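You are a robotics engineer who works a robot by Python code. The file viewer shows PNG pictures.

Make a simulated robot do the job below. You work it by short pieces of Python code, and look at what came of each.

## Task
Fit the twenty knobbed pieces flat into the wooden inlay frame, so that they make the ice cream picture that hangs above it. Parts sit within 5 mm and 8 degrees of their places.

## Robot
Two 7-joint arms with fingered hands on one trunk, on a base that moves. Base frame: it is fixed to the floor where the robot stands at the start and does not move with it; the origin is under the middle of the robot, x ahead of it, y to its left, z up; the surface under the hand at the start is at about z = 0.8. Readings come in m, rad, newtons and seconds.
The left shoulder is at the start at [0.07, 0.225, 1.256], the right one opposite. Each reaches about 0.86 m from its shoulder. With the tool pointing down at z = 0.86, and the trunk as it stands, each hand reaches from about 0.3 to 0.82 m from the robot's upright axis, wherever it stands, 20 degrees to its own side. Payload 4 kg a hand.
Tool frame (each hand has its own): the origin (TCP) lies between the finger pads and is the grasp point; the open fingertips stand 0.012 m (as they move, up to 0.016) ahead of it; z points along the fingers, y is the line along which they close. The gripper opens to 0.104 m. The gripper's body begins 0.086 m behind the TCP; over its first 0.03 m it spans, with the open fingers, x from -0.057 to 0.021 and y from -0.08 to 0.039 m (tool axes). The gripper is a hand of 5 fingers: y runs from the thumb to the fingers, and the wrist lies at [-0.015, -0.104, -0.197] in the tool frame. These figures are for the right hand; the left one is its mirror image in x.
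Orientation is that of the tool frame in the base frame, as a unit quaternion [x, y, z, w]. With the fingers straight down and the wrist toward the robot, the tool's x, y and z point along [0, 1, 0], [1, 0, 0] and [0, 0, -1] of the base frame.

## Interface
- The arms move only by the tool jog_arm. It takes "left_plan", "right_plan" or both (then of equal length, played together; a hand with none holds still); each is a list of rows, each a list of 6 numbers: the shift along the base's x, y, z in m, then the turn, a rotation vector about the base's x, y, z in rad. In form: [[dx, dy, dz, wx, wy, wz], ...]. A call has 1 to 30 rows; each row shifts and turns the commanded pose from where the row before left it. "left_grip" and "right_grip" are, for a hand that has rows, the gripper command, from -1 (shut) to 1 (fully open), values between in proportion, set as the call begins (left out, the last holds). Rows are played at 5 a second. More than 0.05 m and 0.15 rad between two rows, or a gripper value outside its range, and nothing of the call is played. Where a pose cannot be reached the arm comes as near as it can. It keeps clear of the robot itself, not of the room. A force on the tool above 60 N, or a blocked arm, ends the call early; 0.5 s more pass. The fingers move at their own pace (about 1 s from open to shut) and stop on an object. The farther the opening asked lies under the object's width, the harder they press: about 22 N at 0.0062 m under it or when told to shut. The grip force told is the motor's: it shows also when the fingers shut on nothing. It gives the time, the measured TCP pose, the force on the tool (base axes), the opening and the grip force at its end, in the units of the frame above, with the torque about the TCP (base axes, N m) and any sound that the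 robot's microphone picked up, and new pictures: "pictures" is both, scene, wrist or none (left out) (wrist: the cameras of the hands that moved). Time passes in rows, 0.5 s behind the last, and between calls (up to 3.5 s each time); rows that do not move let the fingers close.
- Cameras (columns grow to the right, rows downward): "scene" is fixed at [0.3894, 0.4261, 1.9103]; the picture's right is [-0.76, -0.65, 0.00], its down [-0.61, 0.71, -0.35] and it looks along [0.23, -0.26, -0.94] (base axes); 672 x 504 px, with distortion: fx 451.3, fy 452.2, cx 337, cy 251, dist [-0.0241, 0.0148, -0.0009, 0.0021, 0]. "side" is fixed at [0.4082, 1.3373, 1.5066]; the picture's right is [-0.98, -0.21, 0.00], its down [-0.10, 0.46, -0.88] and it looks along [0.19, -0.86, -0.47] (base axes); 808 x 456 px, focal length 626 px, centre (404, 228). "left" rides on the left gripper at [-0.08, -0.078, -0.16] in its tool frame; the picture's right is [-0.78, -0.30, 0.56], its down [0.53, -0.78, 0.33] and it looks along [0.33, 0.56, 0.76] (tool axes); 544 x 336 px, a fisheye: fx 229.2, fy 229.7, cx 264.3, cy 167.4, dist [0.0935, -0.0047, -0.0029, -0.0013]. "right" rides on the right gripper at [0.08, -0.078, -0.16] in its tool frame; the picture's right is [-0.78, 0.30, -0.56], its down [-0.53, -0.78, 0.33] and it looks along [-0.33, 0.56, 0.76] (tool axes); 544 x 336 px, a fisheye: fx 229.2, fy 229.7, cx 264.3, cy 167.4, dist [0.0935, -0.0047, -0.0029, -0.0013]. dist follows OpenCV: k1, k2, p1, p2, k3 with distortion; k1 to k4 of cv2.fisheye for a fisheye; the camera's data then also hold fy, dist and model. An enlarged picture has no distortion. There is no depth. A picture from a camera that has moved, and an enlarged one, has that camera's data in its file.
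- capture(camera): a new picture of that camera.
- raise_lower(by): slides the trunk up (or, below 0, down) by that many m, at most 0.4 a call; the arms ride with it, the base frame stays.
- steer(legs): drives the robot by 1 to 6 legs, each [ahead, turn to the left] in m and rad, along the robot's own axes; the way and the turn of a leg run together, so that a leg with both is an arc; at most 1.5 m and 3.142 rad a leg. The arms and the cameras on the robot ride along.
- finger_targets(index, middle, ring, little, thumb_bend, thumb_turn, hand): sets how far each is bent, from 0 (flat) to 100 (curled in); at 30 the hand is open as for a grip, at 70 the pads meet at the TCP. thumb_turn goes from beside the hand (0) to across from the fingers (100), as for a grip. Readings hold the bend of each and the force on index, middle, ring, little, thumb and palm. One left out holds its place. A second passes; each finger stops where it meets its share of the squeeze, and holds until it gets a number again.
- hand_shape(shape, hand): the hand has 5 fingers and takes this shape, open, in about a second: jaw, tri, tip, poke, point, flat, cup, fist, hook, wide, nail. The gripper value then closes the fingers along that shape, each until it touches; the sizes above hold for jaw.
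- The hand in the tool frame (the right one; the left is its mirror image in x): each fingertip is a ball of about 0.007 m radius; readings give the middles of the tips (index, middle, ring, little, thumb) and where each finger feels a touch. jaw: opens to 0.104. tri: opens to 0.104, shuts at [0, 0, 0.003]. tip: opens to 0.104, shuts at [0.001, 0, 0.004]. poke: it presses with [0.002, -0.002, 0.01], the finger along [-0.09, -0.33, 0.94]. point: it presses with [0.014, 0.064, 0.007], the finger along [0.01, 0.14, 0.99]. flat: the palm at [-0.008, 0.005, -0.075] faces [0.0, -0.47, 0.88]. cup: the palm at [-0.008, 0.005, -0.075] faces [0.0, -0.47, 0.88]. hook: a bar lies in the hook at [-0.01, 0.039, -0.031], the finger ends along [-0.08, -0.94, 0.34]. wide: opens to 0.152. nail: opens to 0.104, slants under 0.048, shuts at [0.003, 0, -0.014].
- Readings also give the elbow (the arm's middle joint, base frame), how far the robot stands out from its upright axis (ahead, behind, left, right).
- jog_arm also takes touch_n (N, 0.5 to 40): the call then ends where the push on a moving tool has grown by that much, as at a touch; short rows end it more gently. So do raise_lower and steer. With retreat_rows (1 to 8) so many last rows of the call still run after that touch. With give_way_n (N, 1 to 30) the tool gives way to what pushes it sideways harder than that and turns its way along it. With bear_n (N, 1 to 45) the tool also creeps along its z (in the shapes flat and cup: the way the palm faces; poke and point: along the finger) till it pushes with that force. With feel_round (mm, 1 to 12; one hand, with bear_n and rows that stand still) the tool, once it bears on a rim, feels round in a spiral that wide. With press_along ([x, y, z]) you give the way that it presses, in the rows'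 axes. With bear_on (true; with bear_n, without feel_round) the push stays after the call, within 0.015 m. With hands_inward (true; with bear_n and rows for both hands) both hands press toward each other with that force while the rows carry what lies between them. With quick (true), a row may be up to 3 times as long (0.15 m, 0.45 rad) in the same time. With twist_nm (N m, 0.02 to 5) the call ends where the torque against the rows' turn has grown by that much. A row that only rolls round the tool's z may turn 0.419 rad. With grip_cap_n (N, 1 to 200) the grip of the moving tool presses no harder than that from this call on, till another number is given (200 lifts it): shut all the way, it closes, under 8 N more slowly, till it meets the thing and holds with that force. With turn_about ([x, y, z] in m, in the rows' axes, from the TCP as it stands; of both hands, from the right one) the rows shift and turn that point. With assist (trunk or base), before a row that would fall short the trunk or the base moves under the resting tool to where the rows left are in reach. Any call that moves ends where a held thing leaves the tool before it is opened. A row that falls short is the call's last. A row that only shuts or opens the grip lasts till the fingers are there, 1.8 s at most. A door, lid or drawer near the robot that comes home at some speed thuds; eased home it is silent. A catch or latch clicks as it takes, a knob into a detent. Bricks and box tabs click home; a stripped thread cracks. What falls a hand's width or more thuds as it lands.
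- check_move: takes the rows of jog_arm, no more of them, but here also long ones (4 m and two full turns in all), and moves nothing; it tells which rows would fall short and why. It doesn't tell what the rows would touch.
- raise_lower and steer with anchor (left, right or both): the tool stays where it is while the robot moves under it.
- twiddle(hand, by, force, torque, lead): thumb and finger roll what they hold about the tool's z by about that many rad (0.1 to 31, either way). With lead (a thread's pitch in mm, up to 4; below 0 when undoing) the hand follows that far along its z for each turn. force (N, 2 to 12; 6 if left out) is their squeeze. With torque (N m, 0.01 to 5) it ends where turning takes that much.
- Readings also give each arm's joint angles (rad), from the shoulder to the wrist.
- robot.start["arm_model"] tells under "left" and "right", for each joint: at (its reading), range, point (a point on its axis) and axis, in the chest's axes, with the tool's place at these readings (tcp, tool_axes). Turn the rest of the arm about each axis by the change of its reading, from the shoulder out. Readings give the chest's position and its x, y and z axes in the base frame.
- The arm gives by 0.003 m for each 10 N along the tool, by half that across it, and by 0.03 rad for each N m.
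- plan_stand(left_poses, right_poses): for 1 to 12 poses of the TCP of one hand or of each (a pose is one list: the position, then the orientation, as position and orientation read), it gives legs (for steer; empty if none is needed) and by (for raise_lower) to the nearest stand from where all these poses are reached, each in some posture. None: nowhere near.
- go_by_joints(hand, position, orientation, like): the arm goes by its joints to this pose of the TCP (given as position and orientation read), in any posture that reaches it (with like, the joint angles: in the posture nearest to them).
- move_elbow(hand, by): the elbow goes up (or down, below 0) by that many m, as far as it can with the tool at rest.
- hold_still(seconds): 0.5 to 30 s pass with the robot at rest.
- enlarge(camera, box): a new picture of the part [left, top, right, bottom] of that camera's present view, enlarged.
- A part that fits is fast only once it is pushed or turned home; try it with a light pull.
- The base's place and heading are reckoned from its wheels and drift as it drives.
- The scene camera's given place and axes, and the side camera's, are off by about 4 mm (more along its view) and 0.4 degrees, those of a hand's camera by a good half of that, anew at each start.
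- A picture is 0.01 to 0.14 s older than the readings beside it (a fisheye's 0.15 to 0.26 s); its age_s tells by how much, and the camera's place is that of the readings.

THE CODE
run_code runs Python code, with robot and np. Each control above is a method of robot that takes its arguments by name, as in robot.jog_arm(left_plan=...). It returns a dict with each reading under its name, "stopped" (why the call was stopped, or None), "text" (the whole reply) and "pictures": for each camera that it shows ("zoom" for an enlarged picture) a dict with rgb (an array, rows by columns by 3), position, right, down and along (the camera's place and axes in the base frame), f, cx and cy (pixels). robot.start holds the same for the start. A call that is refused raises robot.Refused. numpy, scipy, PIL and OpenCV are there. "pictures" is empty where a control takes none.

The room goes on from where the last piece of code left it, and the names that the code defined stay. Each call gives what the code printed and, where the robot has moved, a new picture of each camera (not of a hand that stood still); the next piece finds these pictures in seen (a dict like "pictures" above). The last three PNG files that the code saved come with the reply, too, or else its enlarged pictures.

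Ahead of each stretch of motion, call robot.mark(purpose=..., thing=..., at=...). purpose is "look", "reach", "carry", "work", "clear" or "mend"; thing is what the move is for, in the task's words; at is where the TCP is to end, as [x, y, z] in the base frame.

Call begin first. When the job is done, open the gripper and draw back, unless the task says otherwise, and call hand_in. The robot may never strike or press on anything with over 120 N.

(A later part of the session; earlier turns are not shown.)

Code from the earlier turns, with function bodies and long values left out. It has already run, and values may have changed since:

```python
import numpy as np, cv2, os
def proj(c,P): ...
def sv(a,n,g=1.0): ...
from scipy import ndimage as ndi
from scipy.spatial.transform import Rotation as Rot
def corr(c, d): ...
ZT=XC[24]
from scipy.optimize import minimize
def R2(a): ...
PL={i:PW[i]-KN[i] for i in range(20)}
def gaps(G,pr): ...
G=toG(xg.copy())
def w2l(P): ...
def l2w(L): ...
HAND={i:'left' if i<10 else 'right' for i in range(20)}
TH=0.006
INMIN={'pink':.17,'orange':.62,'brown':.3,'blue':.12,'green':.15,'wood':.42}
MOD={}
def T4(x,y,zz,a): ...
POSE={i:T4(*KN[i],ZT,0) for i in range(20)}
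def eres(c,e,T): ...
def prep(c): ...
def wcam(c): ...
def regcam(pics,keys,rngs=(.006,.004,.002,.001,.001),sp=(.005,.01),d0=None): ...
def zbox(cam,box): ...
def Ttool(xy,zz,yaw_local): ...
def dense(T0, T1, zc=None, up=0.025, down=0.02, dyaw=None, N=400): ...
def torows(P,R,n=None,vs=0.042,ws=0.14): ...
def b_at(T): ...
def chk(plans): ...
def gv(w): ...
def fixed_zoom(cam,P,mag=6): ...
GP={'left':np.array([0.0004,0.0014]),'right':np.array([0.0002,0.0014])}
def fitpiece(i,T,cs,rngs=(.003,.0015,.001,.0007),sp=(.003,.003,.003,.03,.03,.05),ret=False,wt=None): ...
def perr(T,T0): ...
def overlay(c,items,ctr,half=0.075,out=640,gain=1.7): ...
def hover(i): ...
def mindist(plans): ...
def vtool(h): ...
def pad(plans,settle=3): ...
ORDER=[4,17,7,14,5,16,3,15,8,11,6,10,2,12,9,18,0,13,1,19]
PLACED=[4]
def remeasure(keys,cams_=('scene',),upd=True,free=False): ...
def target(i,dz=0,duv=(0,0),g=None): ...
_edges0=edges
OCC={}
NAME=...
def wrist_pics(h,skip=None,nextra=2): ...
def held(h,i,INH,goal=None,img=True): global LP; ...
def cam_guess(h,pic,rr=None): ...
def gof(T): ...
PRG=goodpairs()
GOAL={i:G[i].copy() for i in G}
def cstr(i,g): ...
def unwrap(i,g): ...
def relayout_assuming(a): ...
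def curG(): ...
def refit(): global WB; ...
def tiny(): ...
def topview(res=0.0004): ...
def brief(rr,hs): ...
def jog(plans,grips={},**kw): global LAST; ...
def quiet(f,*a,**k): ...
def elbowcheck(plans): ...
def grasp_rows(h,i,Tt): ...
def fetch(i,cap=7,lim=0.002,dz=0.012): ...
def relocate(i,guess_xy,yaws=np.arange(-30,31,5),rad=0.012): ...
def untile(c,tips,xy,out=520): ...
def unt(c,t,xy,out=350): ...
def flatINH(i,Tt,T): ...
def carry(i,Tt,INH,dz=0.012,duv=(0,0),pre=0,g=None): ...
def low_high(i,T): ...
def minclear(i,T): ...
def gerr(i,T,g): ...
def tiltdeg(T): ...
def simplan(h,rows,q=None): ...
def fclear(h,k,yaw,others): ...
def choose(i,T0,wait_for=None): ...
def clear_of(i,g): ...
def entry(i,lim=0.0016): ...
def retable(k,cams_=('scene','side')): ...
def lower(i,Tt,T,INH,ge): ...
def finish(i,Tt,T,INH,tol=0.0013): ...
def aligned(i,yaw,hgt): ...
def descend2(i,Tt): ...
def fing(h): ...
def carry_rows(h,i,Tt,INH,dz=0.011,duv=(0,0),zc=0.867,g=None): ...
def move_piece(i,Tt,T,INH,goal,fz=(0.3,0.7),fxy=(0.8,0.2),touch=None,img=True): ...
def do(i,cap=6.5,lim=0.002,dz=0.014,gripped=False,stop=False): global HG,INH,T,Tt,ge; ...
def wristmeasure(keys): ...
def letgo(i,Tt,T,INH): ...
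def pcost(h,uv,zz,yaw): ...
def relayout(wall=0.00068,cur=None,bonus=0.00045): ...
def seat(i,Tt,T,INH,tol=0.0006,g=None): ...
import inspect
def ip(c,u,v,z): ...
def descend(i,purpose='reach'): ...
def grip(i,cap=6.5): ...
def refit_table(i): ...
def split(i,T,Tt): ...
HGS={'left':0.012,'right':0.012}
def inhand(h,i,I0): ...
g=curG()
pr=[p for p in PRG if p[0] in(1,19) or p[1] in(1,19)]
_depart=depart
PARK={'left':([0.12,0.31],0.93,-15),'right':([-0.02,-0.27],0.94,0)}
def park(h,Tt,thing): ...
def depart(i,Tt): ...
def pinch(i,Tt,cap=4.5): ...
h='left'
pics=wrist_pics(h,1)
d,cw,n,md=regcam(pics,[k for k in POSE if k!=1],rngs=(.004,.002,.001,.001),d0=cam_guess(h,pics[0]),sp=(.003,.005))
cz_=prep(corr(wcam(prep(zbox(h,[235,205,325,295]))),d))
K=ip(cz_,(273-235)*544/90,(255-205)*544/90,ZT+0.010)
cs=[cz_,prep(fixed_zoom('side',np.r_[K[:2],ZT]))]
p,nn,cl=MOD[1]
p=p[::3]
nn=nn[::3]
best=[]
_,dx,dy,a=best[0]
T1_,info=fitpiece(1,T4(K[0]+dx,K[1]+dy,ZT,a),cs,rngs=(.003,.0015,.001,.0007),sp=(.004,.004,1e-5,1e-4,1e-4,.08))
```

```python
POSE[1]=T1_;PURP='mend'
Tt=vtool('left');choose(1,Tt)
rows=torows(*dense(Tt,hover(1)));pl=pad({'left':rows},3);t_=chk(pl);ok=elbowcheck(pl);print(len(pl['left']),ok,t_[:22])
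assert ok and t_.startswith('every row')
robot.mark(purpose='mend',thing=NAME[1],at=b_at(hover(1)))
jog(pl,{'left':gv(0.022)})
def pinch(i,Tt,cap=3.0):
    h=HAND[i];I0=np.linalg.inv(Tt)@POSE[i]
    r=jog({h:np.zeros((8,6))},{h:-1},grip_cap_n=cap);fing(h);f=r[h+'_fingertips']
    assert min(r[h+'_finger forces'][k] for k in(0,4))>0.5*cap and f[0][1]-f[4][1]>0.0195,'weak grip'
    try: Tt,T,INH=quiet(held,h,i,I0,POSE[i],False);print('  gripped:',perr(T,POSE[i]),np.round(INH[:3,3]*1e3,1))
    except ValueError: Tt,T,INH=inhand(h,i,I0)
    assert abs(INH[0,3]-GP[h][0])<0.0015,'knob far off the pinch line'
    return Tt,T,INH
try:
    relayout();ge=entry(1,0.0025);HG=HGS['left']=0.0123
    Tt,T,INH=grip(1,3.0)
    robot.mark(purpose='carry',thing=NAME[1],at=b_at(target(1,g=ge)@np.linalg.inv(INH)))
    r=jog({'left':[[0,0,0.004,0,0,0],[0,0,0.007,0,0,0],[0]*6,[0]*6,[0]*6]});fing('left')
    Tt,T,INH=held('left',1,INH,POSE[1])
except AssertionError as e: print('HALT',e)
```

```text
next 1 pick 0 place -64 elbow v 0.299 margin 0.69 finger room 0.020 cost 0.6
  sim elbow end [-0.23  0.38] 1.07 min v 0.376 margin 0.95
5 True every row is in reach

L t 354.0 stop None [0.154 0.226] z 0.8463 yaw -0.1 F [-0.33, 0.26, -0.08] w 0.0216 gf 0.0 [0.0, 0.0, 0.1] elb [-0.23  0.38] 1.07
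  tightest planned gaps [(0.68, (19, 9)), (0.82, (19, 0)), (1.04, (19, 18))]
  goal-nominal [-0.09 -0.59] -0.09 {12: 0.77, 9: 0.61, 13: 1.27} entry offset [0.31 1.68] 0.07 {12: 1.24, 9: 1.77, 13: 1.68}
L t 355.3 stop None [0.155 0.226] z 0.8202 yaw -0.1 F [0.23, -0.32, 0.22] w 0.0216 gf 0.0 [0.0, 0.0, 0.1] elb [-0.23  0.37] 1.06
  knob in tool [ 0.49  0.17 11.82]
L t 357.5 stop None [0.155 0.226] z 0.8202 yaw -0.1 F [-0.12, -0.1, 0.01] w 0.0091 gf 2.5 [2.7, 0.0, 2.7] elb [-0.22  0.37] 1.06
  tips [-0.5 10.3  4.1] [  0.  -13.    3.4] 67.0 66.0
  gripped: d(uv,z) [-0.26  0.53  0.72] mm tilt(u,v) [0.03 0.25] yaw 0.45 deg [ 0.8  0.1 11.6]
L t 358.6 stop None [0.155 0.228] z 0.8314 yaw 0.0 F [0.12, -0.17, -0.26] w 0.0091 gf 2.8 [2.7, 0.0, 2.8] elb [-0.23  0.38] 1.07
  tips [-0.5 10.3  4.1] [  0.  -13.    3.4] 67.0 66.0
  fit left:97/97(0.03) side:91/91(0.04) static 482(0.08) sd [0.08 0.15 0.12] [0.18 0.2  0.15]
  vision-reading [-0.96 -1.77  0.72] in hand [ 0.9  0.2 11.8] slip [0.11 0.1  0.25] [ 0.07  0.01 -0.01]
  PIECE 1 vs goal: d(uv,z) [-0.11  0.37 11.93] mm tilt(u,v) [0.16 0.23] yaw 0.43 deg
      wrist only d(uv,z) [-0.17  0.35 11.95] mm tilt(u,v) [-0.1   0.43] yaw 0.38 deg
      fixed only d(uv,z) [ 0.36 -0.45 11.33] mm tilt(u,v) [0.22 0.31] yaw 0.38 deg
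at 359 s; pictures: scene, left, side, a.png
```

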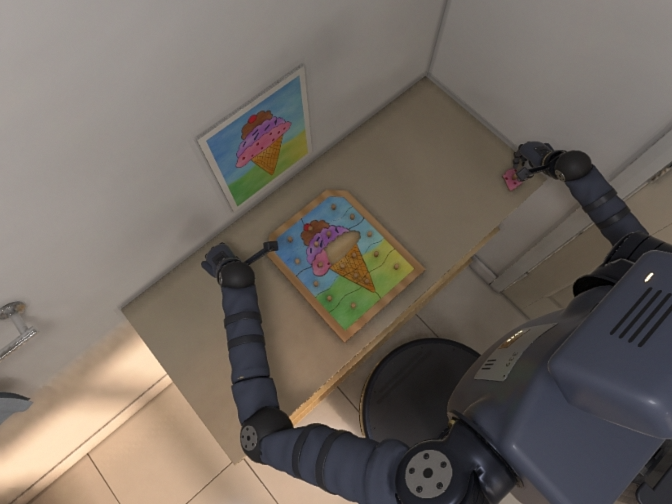

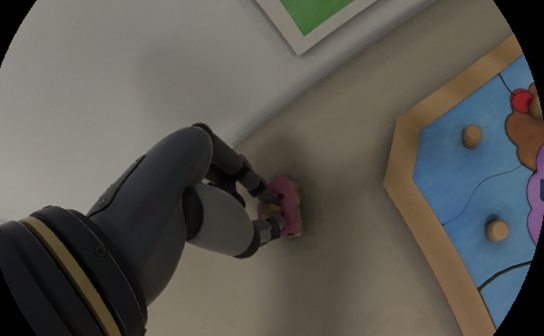

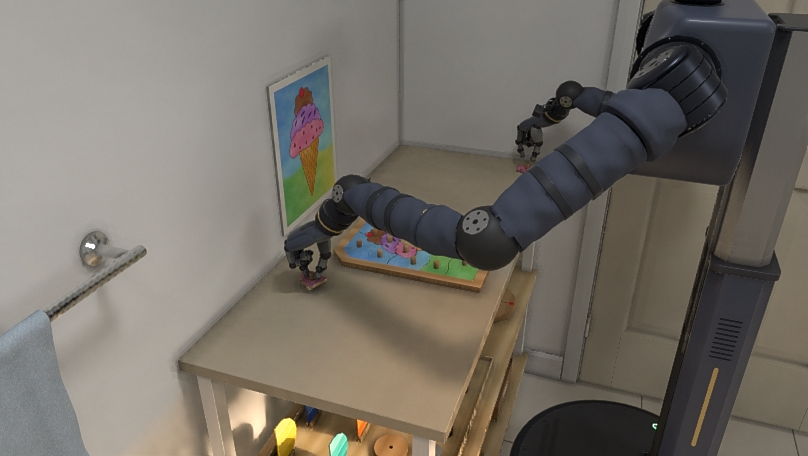

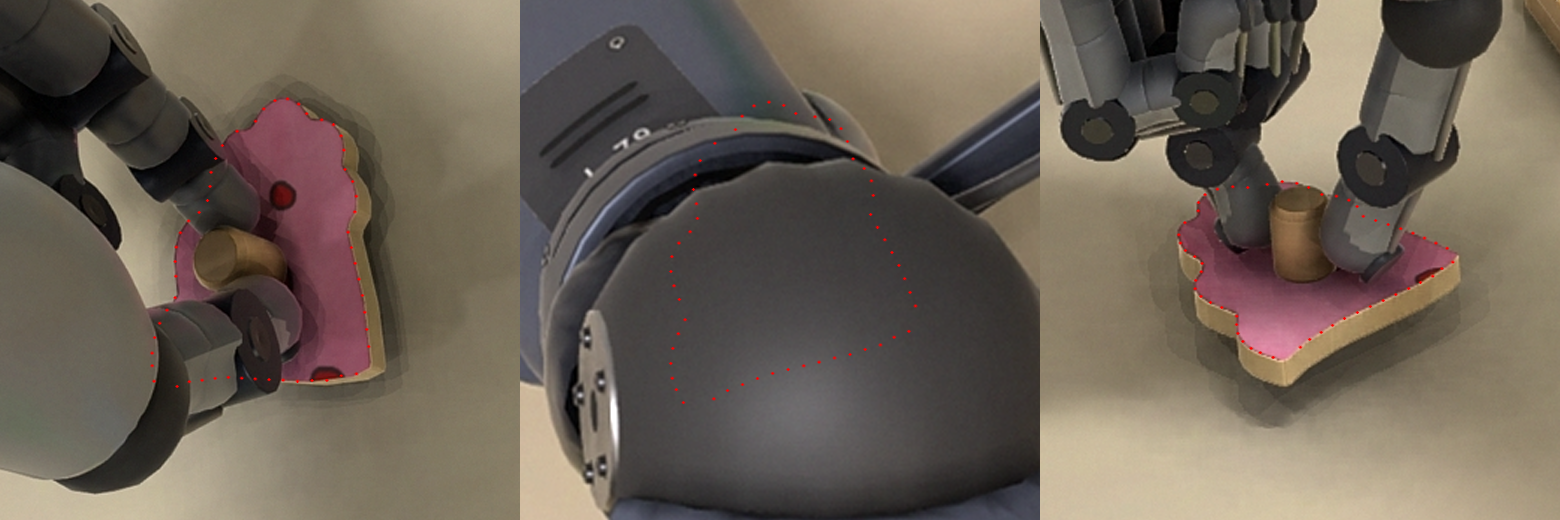

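```python
PURP='reach'
do(1,gripped=True,stop=True)
```

```text
sim elbow end [-0.2  0.3] 1.06 min v 0.303 margin 0.71
14 rows, gap to other hand 0.33 every row is in reach

L t 361.5 stop None [ 0.022 -0.043] z 0.8432 yaw -64.9 F [0.2, 0.01, -0.36] w 0.0092 gf 2.2 [2.7, 0.0, 2.7] elb [-0.19  0.3 ] 1.06
  fit left:81/82(0.05) scene:49/49(0.04) side:92/92(0.09) static 1640(0.09) sd [0.06 0.08 0.08] [0.14 0.2  0.17]
  vision-reading [ 0.49  1.51 -0.21] in hand [ 0.8  0.2 11.8] slip [-0.11 -0.05  0.01] [-0.15 -0.17 -0.07]
  PIECE 1 vs goal: d(uv,z) [ 0.5   4.01 14.71] mm tilt(u,v) [ 0.71 -0.06] yaw 0.05 deg
      wrist only d(uv,z) [ 0.6   4.   14.72] mm tilt(u,v) [ 0.45 -0.03] yaw -0.07 deg
      fixed only d(uv,z) [ 0.47  3.94 14.64] mm tilt(u,v) [ 0.51 -0.09] yaw 0.14 deg
  tips [-0.5 10.3  4.1] [  0.  -13.    3.4] 67.0 66.0
at 362 s; pictures: scene, left, side, a.png
```

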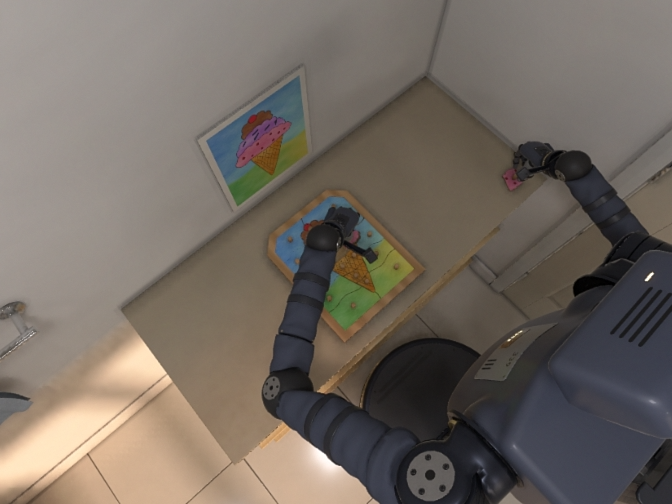

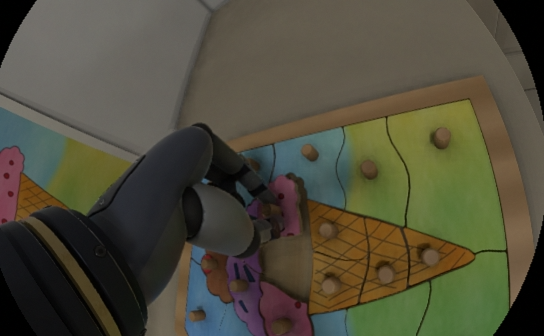

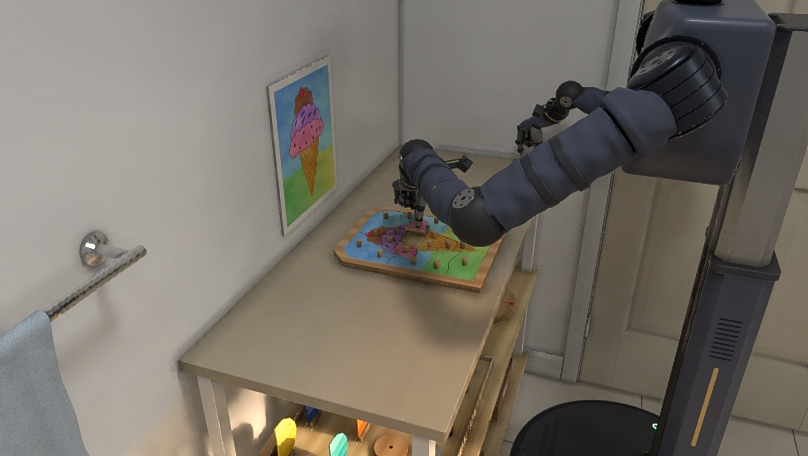

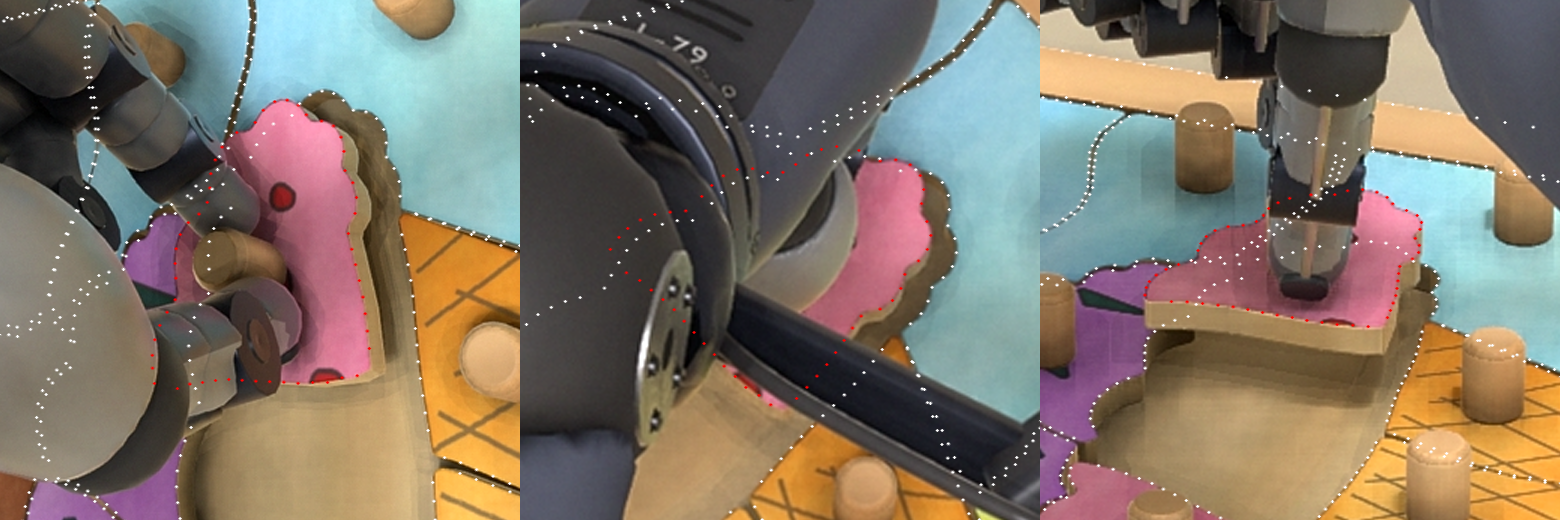

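```python
try:
    Tt,T,INH=lower(1,Tt,T,INH,ge)
    Tt,T,INH=seat(1,Tt,T,INH,tol=0.0005)
    print(gerr(1,T,GOAL[1]),perr(T,target(1,g=GOAL[1])))
except AssertionError as e: print('HALT',e)
```

```text
moved; off d(uv,z) [ 0.99 -0.58 -0.18] mm tilt(u,v) [-0.2  -0.09] yaw 0.08 deg | slip 0.2 deg {10: 7.87, 12: 0.14, 9: 0.68, 13: 2.63} h 7.8..8.0 F [-0.19, 0.4, -0.49]
  moved; off d(uv,z) [-0.54 -0.63  0.15] mm tilt(u,v) [-0.18 -0.1 ] yaw 0.06 deg | slip 0.0 deg {12: 0.95, 9: 1.42, 13: 1.29} h 7.7..7.9 F [0.14, 0.08, 0.23]
  moved; off d(uv,z) [ 0.14  0.31 -0.46] mm tilt(u,v) [0.19 0.05] yaw 0.06 deg | slip 0.4 deg {12: 1.28, 9: 1.8, 13: 1.66} h -0.1..0.1 F [0.02, -0.15, -0.25]
  moved; off d(uv,z) [ 0.28  0.41 -0.14] mm tilt(u,v) [0.28 0.1 ] yaw -0.12 deg | slip 0.4 deg {12: 0.85, 9: 0.9, 13: 1.68} h -0.1..0.2 F [-0.04, 0.0, -0.03]
  moved; off d(uv,z) [-0.67 -0.5   0.61] mm tilt(u,v) [-0.83 -0.83] yaw 2.36 deg | slip 2.9 deg {12: 0.13, 9: 1.01, 13: -0.02} h 0.2..1.5 F [0.1, 0.24, 0.09]
0.00177011721821796 d(uv,z) [-0.56 -0.3   0.81] mm tilt(u,v) [-0.83 -0.83] yaw 2.33 deg
at 368 s; pictures: scene, left, side, a.png
```

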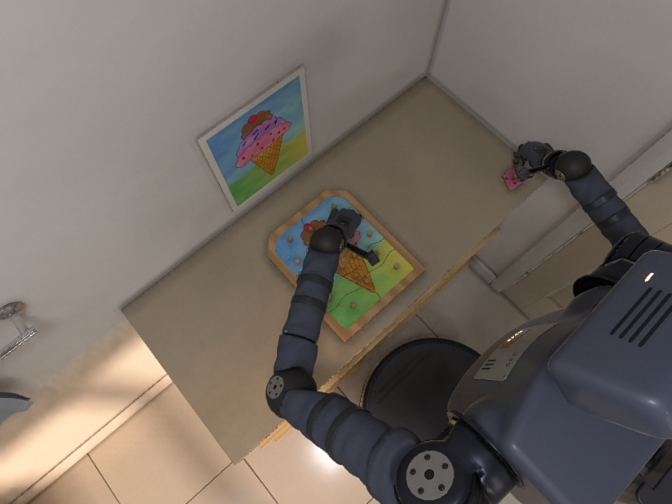

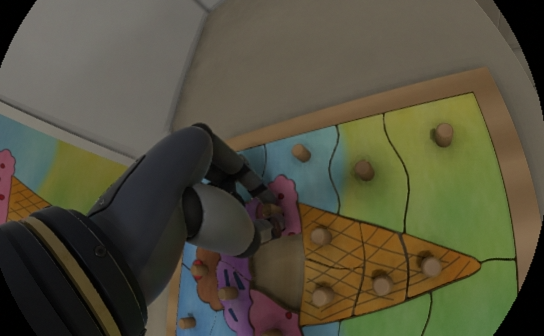

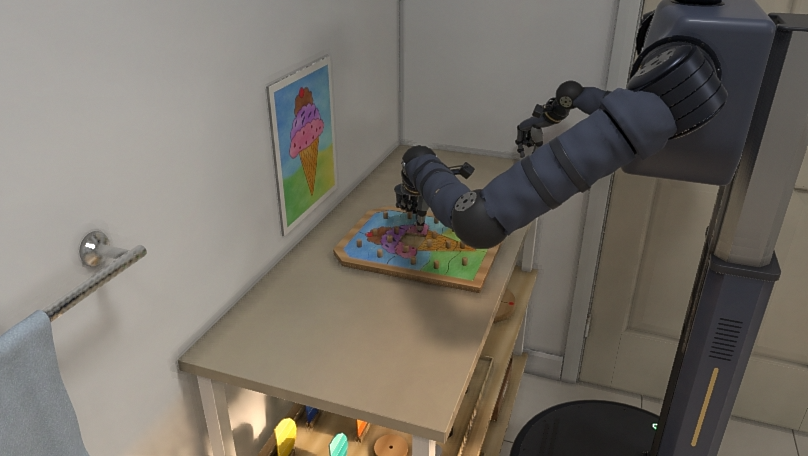

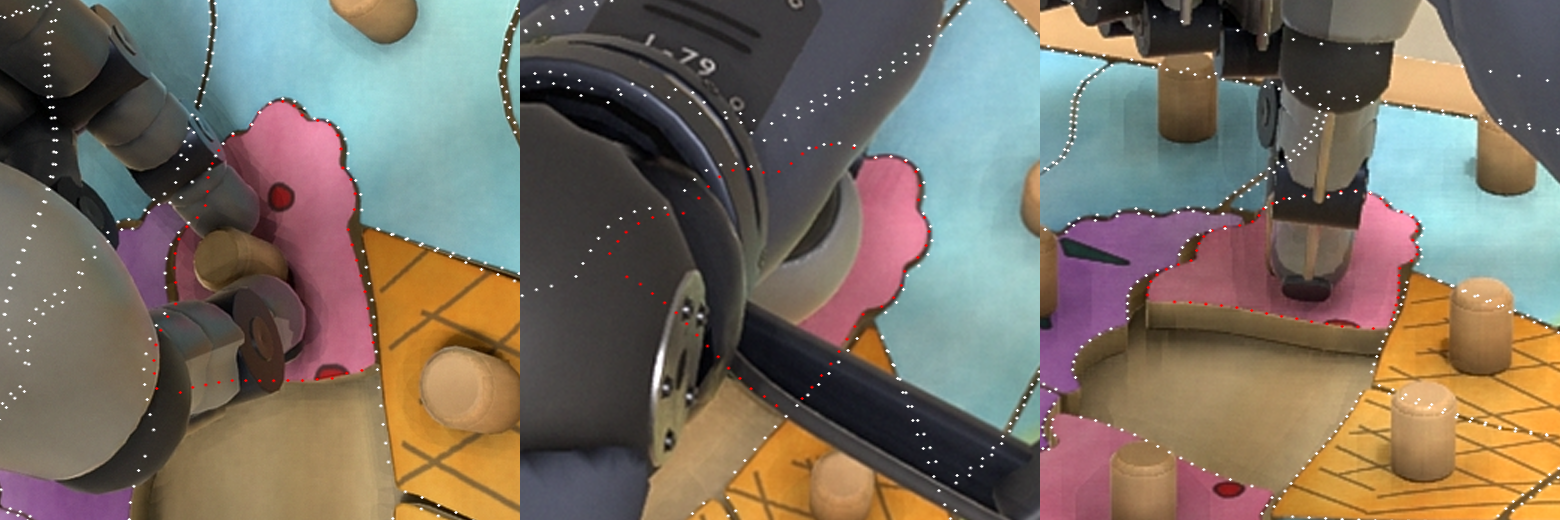

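```python
def room19(g1):
    P0=POSE[1].copy();POSE[1]=target(1,0,g=g1);added=1 not in PLACED
    if added: PLACED.append(1)
    def f(x):
        c=np.concatenate(list(clear_of(19,G[19]+x*[.001,.001,.01]).values()));return np.log(np.sum(np.exp(-c/0.00006)))*0.06
    s=minimize(f,[0.6,0,0],method='Nelder-Mead',options=dict(initial_simplex=np.vstack([np.zeros(3),.5*np.eye(3)])+[.6,0,0],xatol=.01,fatol=1e-3))
    g=G[19]+s.x*[.001,.001,.01];print('  19 best',np.round(s.x[:2],2),np.degrees(s.x[2]*.01).round(2),cstr(19,g))
    if added: PLACED.remove(1)
    POSE[1]=P0;return g
room19(unwrap(1,gof(T)));room19(GOAL[1])
wp,fz=LP
for k in(13,12,9,18):
    OCC.clear();OCC[1]=T
    T_,info=fitpiece(k,POSE[k],wp+fz,rngs=(.001,.0006),sp=(.002,.002,1e-5,1e-4,1e-4,.03));print(k,perr(T_,POSE[k]),info)
OCC.clear()
```

```text
19 best [0.76 0.23] 0.83 {11: 1.99, 9: 0.83, 18: 0.78, 0: 0.72, 13: 1.65, 1: 0.68}
  19 best [0.65 0.  ] 0.4 {11: 1.98, 9: 0.76, 18: 0.89, 0: 0.82, 13: 1.45, 1: 1.15}
13 d(uv,z) [-0.53  0.05 -0.  ] mm tilt(u,v) [ 0. -0.] yaw 0.34 deg left:44/44(0.08) left:27/27(0.10) scene:43/46(0.08) side:43/47(0.09) sd [0.05 0.06 0.01][0.01 0.01 0.14]
12 d(uv,z) [ 0.26  0.03 -0.  ] mm tilt(u,v) [0. 0.] yaw -0.10 deg left:118/119(0.05) scene:104/104(0.06) side:46/46(0.14) sd [0.04 0.04 0.01][0.01 0.01 0.07]
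9 d(uv,z) [ 0.01 -0.03  0.  ] mm tilt(u,v) [-0. -0.] yaw -0.06 deg left:77/77(0.06) side:110/111(0.08) sd [0.05 0.07 0.01][0.01 0.01 0.12]
18 d(uv,z) [-0.05  0.03  0.  ] mm tilt(u,v) [0. 0.] yaw -0.10 deg left:20/20(0.06) left:28/28(0.09) scene:39/39(0.06) side:48/48(0.10) sd [0.05 0.09 0.01][0.01 0.01 0.2 ]
at 368 s; pictures: none, as the robot has not moved
```

```python
try:
    finish(1,Tt,T,INH,tol=0.0024)
    remeasure([1,13,18,0,9,11,12]);g19=room19(unwrap(1,gof(POSE[1])))
    remeasure([1,13],('scene','side'),free=True)
    sv(topview(),'a.png',1.5)
except AssertionError as e: print('HALT',e)
```

```text
L t 369.2 stop None [ 0.021 -0.048] z 0.8277 yaw -65.1 F [0.03, 0.25, 0.08] w 0.0209 gf 0.0 [0.0, 0.0, 0.1] elb [-0.2  0.3] 1.05
  after release d(uv,z) [-0.68 -0.04 -0.04] mm tilt(u,v) [0.01 0.08] yaw 3.14 deg {12: 0.03, 9: 1.41, 13: -0.37}
  sim elbow end [-0.27  0.46] 1.12 min v 0.301 margin 1.04
13 rows, gap 0.33 every row is in reach

L t 370.0 stop None [ 0.022 -0.048] z 0.8695 yaw -65.1 F [0.5, 0.6, -0.1] w 0.0209 gf 0.1 [0.0, 0.0, 0.0] elb [-0.19  0.31] 1.07
L t 372.7 stop None [0.121 0.309] z 0.9301 yaw -14.7 F [-0.1, 0.3, 0.6] w 0.1039 gf 0.0 [0.0, 0.0, 0.1] elb [-0.26  0.47] 1.13
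laid 1 d(uv,z) [-0.73 -0.51  0.  ] mm tilt(u,v) [-0.  0.] yaw 3.17 deg scene:123/123(0.03) sd [0.06 0.07 0.01][0.01 0.01 0.21]
laid 12 d(uv,z) [ 0.4  -0.46 -0.  ] mm tilt(u,v) [0. 0.] yaw 0.06 deg scene:160/160(0.06) sd [0.06 0.06 0.01][0.01 0.01 0.1 ]
laid 9 d(uv,z) [ 1.09  1.17 -0.  ] mm tilt(u,v) [-0. -0.] yaw 0.45 deg scene:125/125(0.05) sd [0.06 0.09 0.01][0.01 0.01 0.15]
laid 13 d(uv,z) [-0.44 -0.1  -0.  ] mm tilt(u,v) [-0.  0.] yaw -2.83 deg scene:43/43(0.05) sd [0.1  0.13 0.01][0.01 0.01 0.28]
laid 1 d(uv,z) [-0.72 -0.51  0.  ] mm tilt(u,v) [-0.  0.] yaw 3.23 deg scene:120/120(0.03) sd [0.06 0.07 0.01][0.01 0.01 0.2 ]
laid 13 d(uv,z) [-0.47 -0.12 -0.  ] mm tilt(u,v) [0. 0.] yaw -2.72 deg scene:47/48(0.05) sd [0.1  0.14 0.01][0.01 0.01 0.28]
laid 18 d(uv,z) [ 0.57  0.22 -0.  ] mm tilt(u,v) [ 0. -0.] yaw -0.12 deg scene:45/45(0.03) sd [0.09 0.21 0.01][0.01 0.01 0.29]
laid 0 d(uv,z) [ 0.97 -0.1   0.  ] mm tilt(u,v) [ 0. -0.] yaw 0.51 deg scene:162/163(0.02) sd [0.05 0.06 0.01][0.01 0.01 0.16]
laid 9 d(uv,z) [ 1.07  1.17 -0.  ] mm tilt(u,v) [-0. -0.] yaw 0.45 deg scene:124/124(0.05) sd [0.06 0.08 0.01][0.01 0.01 0.15]
laid 11 d(uv,z) [ 1.5   1.17 -0.  ] mm tilt(u,v) [ 0. -0.] yaw -0.53 deg scene:110/110(0.05) sd [0.07 0.09 0.01][0.01 0.01 0.15]
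laid 12 d(uv,z) [ 0.42 -0.39 -0.  ] mm tilt(u,v) [0. 0.] yaw -0.01 deg scene:128/128(0.10) sd [0.06 0.07 0.01][0.01 0.01 0.11]
  19 best [0.34 0.57] 0.58 {11: 2.31, 9: 1.31, 18: 0.46, 0: 0.37, 13: 1.7, 1: 0.35}
laid 1 d(uv,z) [-0.74 -0.52  0.06] mm tilt(u,v) [-0.17  0.41] yaw 3.17 deg scene:139/139(0.03) side:22/22(0.02) sd [0.08 0.11 0.29][0.41 0.56 0.22]
laid 13 d(uv,z) [-0.15 -0.48 -1.29] mm tilt(u,v) [ 0.29 -0.3 ] yaw -2.67 deg scene:56/56(0.07) sd [0.51 0.76 2.55][1.2  1.   0.28]
at 373 s; pictures: scene, left, side, a.png
```

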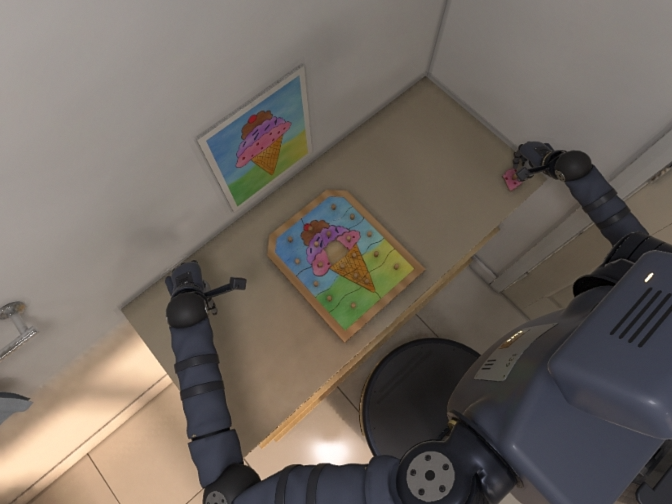

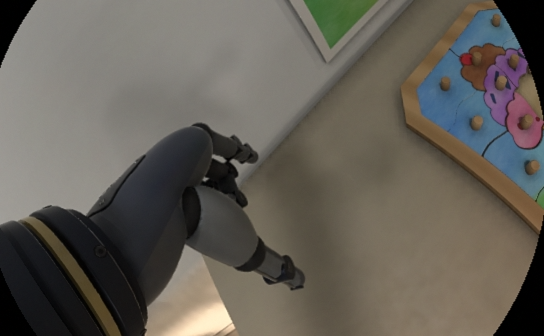

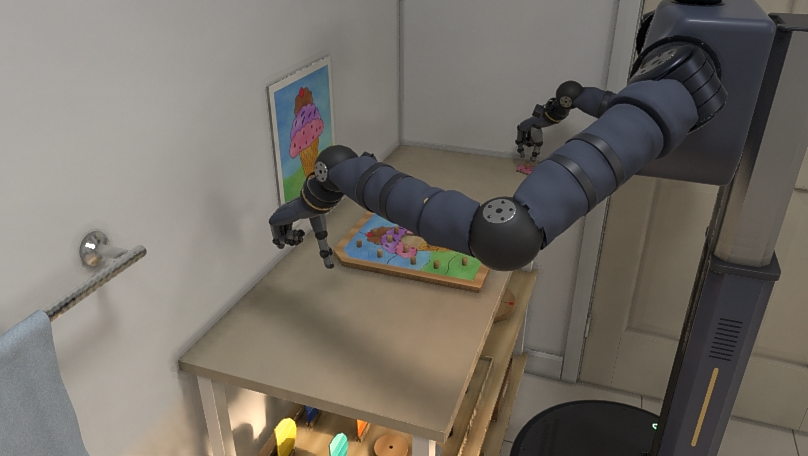

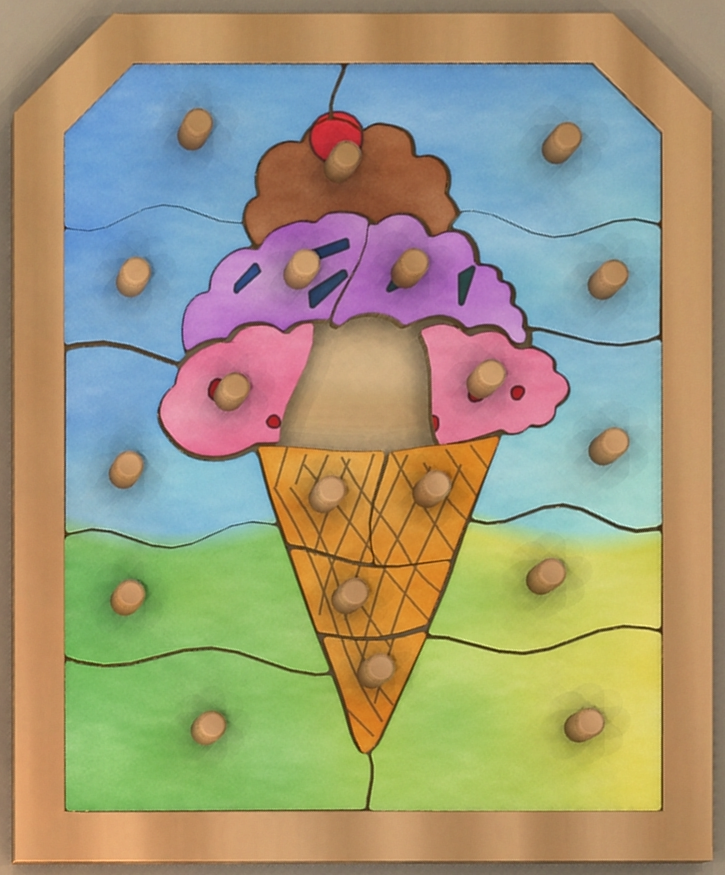

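```python
GOAL[19]=g19.copy();ge=g19.copy()
try:
    HG=HGS['right']=0.0122
    Tt,T,INH=grip(19,3.2)
    robot.mark(purpose='carry',thing=NAME[19],at=b_at(target(19,g=ge)@np.linalg.inv(INH)))
    r=jog({'right':[[0,0,0.004,0,0,0],[0,0,0.007,0,0,0],[0]*6,[0]*6]});fing('right')
    I1=INH;Tt,T,INH=inhand('right',19,INH);print(np.round(np.degrees(Rot.from_matrix(INH[:3,:3]@I1[:3,:3].T).as_rotvec()),2))
except AssertionError as e: print('HALT',e)
```

```text
R t 374.0 stop None [-0.144 -0.517] z 0.8205 yaw -30.2 F [0.39, -0.13, -0.04] w 0.0197 gf 0.1 [0.1, 0.0, 0.1] elb [-0.55 -0.41] 1.0
  knob in tool [-0.52  0.11 12.57]
R t 376.4 stop None [-0.144 -0.517] z 0.8205 yaw -30.2 F [-0.14, -0.18, -0.03] w 0.0098 gf 2.9 [3.3, 0.1, 3.3] elb [-0.55 -0.41] 1.0
  tips [0.9 9.7 4. ] [ -0.2 -12.6   2.2] 67.0 66.0
  in hand [-0.7  1.  12.1] d(uv,z) [ 1.7  -4.64 -0.03] mm tilt(u,v) [-0.96  0.51] yaw 1.45 deg right:122/122(0.04) sd [0.07 0.19 0.32][0.3  0.4  0.19]
R t 377.3 stop None [-0.145 -0.517] z 0.8316 yaw -30.2 F [0.08, 0.16, -0.41] w 0.0098 gf 2.9 [3.3, 0.0, 3.2] elb [-0.55 -0.41] 1.01
  tips [0.9 9.7 4. ] [ -0.2 -12.6   2.2] 67.0 66.0
  in hand [-0.7  0.9 12. ] d(uv,z) [ 1.06 -3.75 11.21] mm tilt(u,v) [-1.04  0.42] yaw 1.45 deg right:122/122(0.03) sd [0.06 0.19 0.31][0.3  0.4  0.19]
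[-0.02  0.12  0.01]
at 377 s; pictures: scene, right, side, a.png
```

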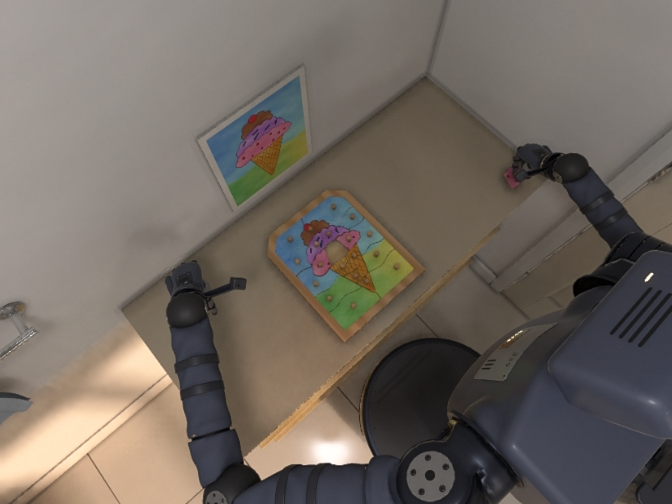

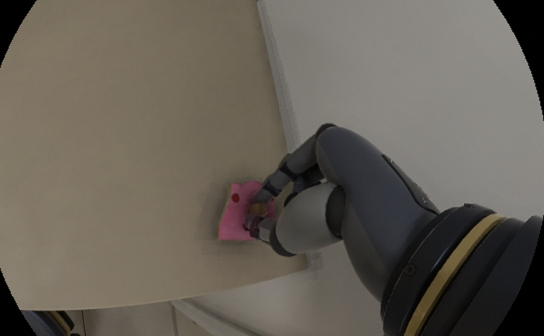

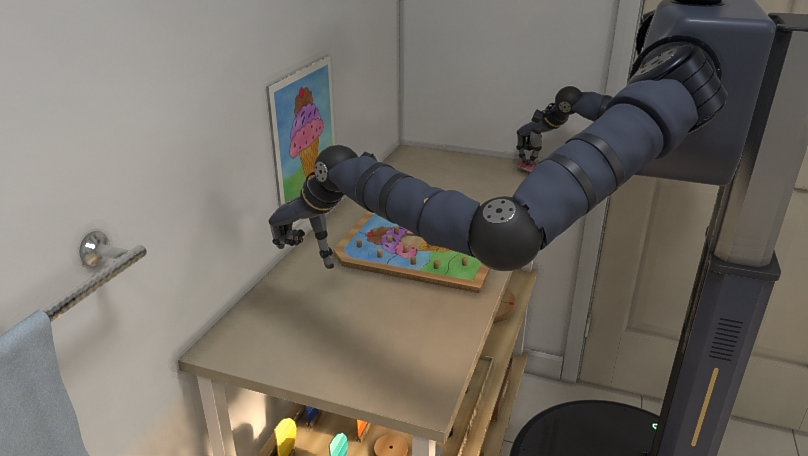

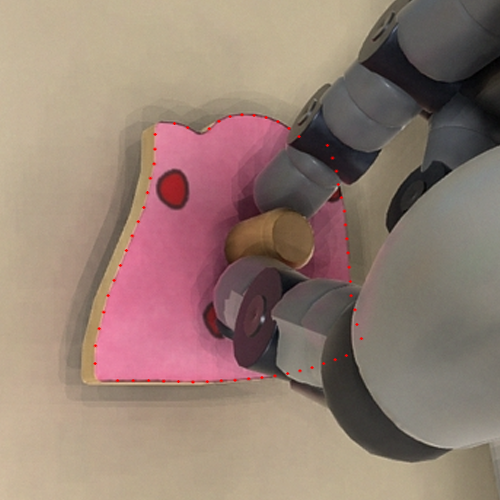

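```python
do(19,gripped=True,stop=True,dz=0.013)
```

```text
sim elbow end [-0.32 -0.15] 0.96 min v -0.422 margin 0.19
19 rows, gap to other hand 0.11 every row is in reach

R t 381.4 stop None [0.019 0.001] z 0.8411 yaw -27.3 F [0.43, 0.14, -0.19] w 0.0098 gf 3.0 [3.4, 0.0, 3.2] elb [-0.27 -0.2 ] 0.98
  fit right:84/84(0.03) right:47/47(0.02) side:19/20(0.05) static 1917(0.09) sd [0.09 0.17 0.34] [0.92 0.6  0.2 ]
  vision-reading [-0.12  1.26 -0.75] in hand [-0.5  0.9 12.8] slip [ 0.16 -0.02  0.85] [ 0.15  1.4  -0.02]
  PIECE 19 vs goal: d(uv,z) [-1.26  1.66 11.06] mm tilt(u,v) [-0.45 -1.33] yaw 0.10 deg
      wrist only d(uv,z) [-1.31  1.74 11.24] mm tilt(u,v) [-0.04 -1.37] yaw -0.01 deg
      fixed only d(uv,z) [-1.55  1.24 11.25] mm tilt(u,v) [ 0.35 -1.11] yaw 0.36 deg
  tips [0.9 9.7 4. ] [ -0.2 -12.6   2.2] 67.0 66.0
at 381 s; pictures: scene, right, side, a.png
```

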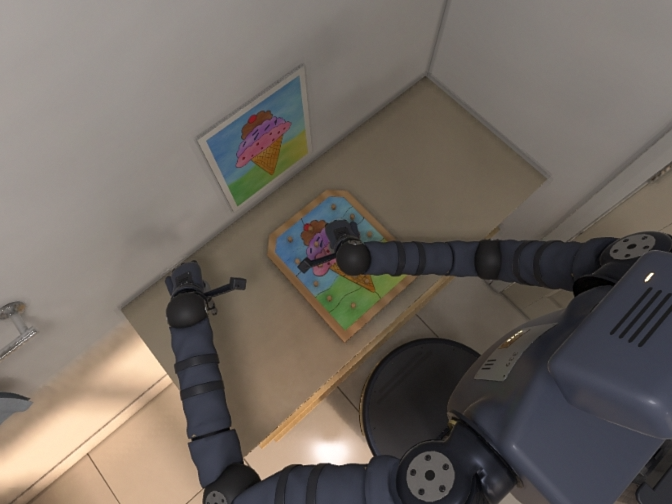

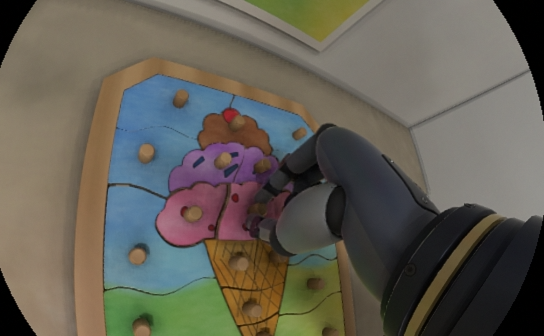

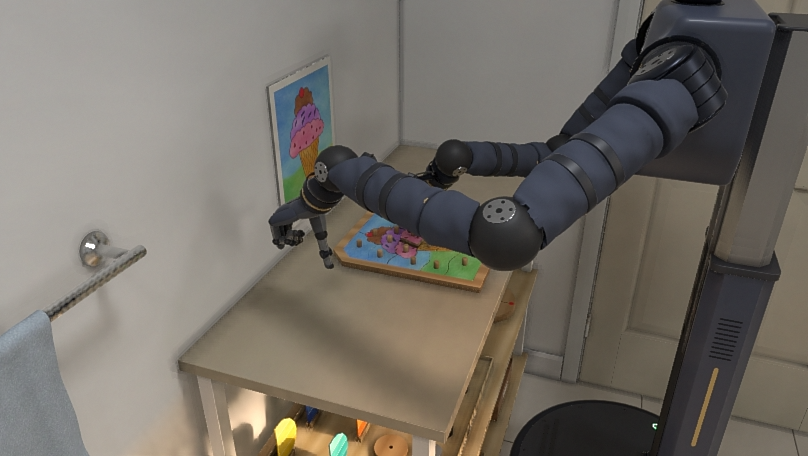

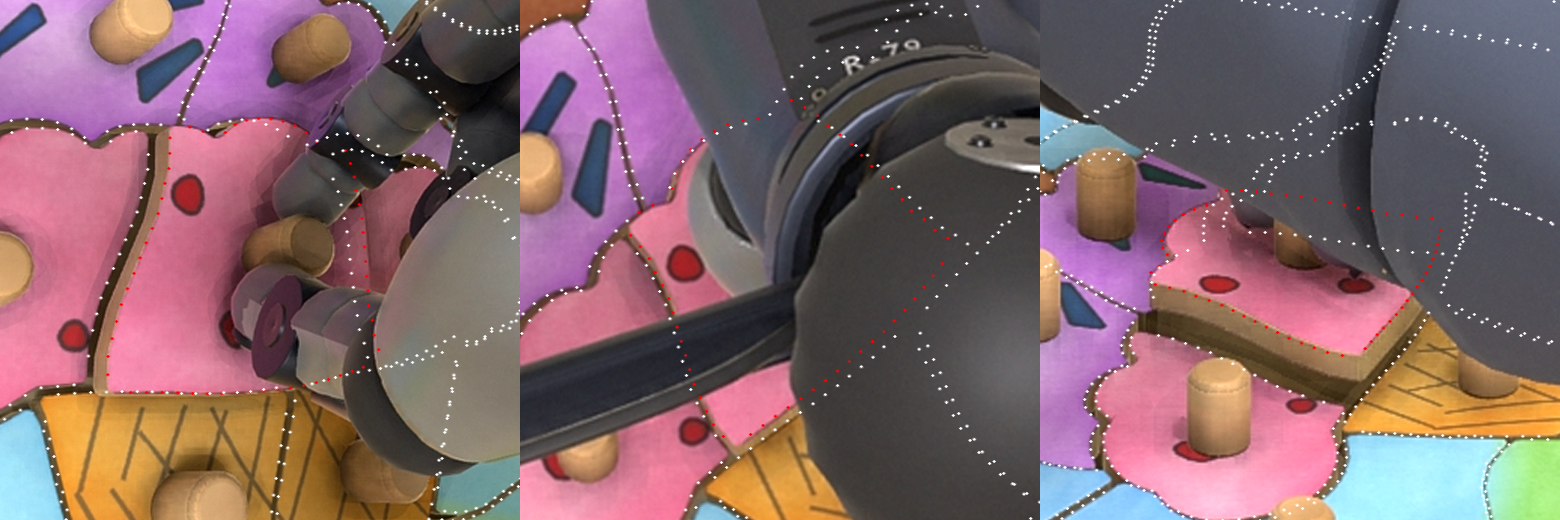

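```python
import types
src=None
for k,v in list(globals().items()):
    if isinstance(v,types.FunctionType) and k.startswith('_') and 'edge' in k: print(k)
print(_edges0.__code__.co_filename,_edges0.__code__.co_firstlineno,_edges0.__code__.co_name)
import linecache
L=linecache.getlines(_edges0.__code__.co_filename);print(''.join(L[_edges0.__code__.co_firstlineno-1:_edges0.__code__.co_firstlineno+32]))
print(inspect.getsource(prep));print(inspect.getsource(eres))
wp,fz=LP;ctr=T[:3,:2]@PL[19].mean(0)+T[:3,3]
Tb=T.copy();Tb[:3,3]-=T[:3,2]*TH
sv(np.hstack([overlay(c,[(19,T,(255,0,0)),(19,Tb,(0,255,255))],ctr,0.036,800) for c in(wp[0],fz[1])]),'a.png')
```

```text
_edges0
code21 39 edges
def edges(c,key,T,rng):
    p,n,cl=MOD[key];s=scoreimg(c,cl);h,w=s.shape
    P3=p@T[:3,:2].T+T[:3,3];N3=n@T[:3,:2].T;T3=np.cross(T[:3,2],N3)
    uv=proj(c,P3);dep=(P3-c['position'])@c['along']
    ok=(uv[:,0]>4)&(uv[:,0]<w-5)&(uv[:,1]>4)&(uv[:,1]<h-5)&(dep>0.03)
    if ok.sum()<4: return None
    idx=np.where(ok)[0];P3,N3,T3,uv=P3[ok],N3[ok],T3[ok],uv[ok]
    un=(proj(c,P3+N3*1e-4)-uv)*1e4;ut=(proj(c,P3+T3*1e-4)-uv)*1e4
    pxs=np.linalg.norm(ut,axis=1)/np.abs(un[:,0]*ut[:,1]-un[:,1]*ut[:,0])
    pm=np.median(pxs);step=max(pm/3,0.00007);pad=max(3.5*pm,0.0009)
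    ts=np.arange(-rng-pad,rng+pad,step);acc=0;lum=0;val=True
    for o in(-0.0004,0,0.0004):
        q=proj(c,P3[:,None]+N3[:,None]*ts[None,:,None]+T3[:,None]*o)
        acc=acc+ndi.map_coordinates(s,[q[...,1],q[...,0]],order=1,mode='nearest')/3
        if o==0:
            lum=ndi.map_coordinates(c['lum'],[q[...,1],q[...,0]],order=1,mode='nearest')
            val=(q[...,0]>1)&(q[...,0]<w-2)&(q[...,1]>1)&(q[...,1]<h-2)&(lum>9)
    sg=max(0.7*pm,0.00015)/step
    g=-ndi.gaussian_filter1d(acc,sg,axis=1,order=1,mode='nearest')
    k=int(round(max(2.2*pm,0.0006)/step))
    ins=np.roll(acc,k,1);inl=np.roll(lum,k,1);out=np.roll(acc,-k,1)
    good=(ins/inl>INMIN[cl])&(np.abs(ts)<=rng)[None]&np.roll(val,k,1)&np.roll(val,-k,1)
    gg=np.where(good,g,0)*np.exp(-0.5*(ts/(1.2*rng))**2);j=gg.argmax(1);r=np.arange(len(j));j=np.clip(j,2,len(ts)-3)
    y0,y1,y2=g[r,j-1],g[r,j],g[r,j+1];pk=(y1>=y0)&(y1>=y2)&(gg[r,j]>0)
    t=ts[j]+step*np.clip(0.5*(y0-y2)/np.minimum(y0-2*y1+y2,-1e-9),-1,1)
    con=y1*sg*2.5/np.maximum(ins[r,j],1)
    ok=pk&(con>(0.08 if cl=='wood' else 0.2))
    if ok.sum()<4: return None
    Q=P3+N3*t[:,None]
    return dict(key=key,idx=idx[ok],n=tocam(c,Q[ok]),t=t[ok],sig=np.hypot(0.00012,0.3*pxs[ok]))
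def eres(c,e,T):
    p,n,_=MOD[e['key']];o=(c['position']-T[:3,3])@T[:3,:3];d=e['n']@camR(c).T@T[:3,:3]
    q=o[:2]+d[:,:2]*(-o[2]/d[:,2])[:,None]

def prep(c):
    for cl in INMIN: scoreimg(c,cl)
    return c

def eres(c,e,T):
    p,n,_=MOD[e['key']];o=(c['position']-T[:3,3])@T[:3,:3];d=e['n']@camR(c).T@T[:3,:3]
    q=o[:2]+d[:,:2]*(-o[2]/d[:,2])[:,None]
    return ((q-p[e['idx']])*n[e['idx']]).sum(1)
at 381 s; pictures: a.png
```

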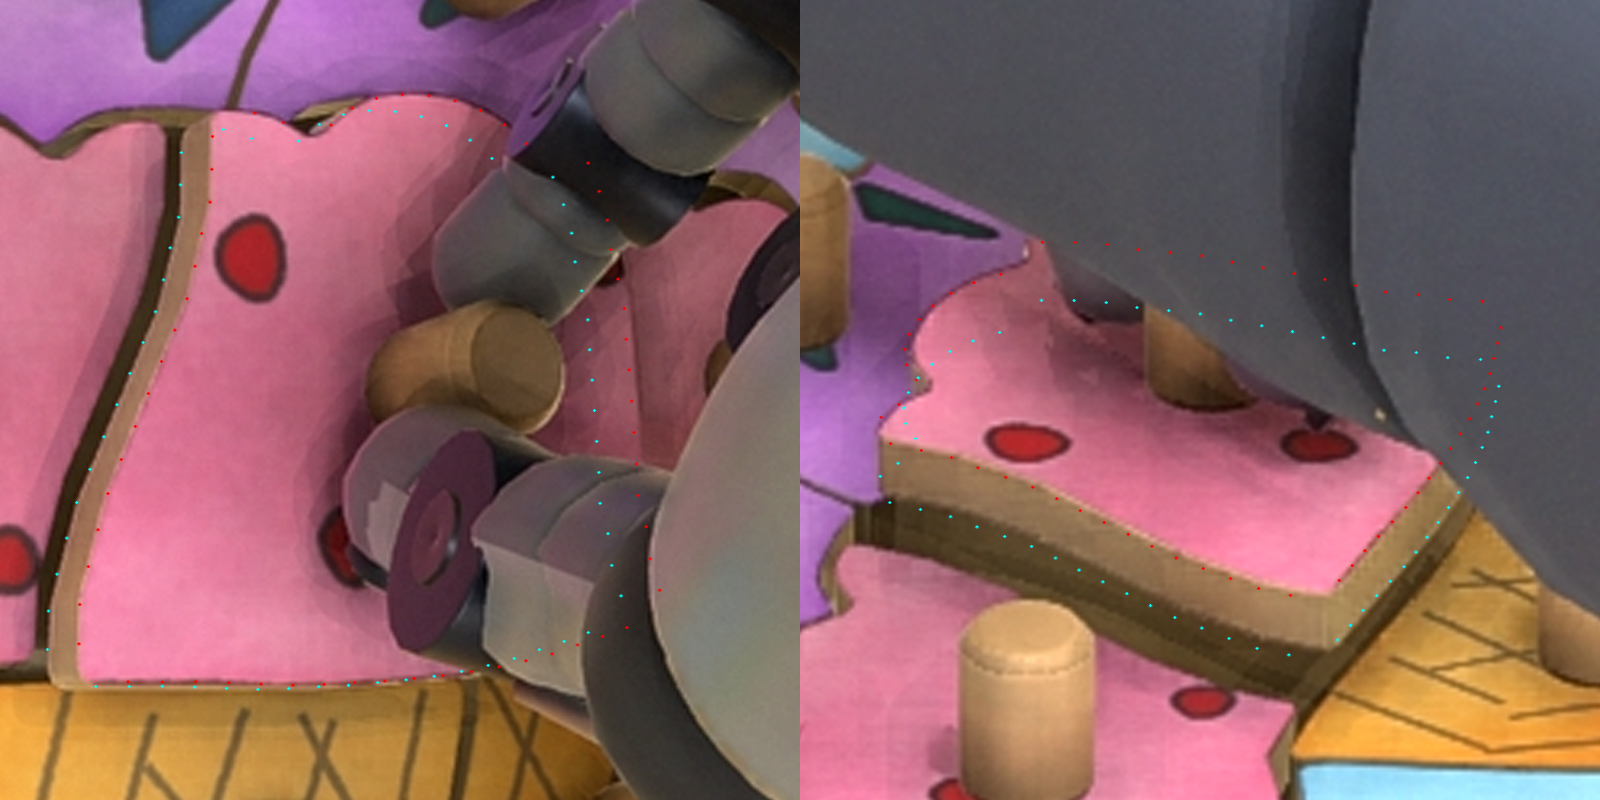

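```python
print(INMIN)
c=fz[1];q=proj(c,(PL[19]*0.85)@T[:3,:2].T+T[:3,3])[::20]
print(np.round(ndi.map_coordinates(c['s_pink'],q[:,::-1].T,order=1)/ndi.map_coordinates(c['lum'],q[:,::-1].T,order=1),2))
c=fz[0];q=proj(c,(PL[19]*0.85)@T[:3,:2].T+T[:3,3])[::20]
print(np.round(ndi.map_coordinates(c['s_pink'],q[:,::-1].T,order=1)/ndi.map_coordinates(c['lum'],q[:,::-1].T,order=1),2))
```

```text
{'pink': 0.17, 'orange': 0.62, 'brown': 0.3, 'blue': 0.12, 'green': 0.15, 'wood': 0.42}
[0.33 0.59 0.39 0.4  0.41 0.37 0.34 0.31 0.22 0.04 0.04 0.05 0.03 0.04
 0.03 0.04 0.29 0.35 0.35 0.34]
[0.34 0.64 0.4  0.08 0.02 0.37 0.36 0.   0.03 0.03 0.03 0.02 0.03 0.01
 0.07 0.07 0.04 0.05 0.03 0.35]
at 381 s; pictures: none, as the robot has not moved
```

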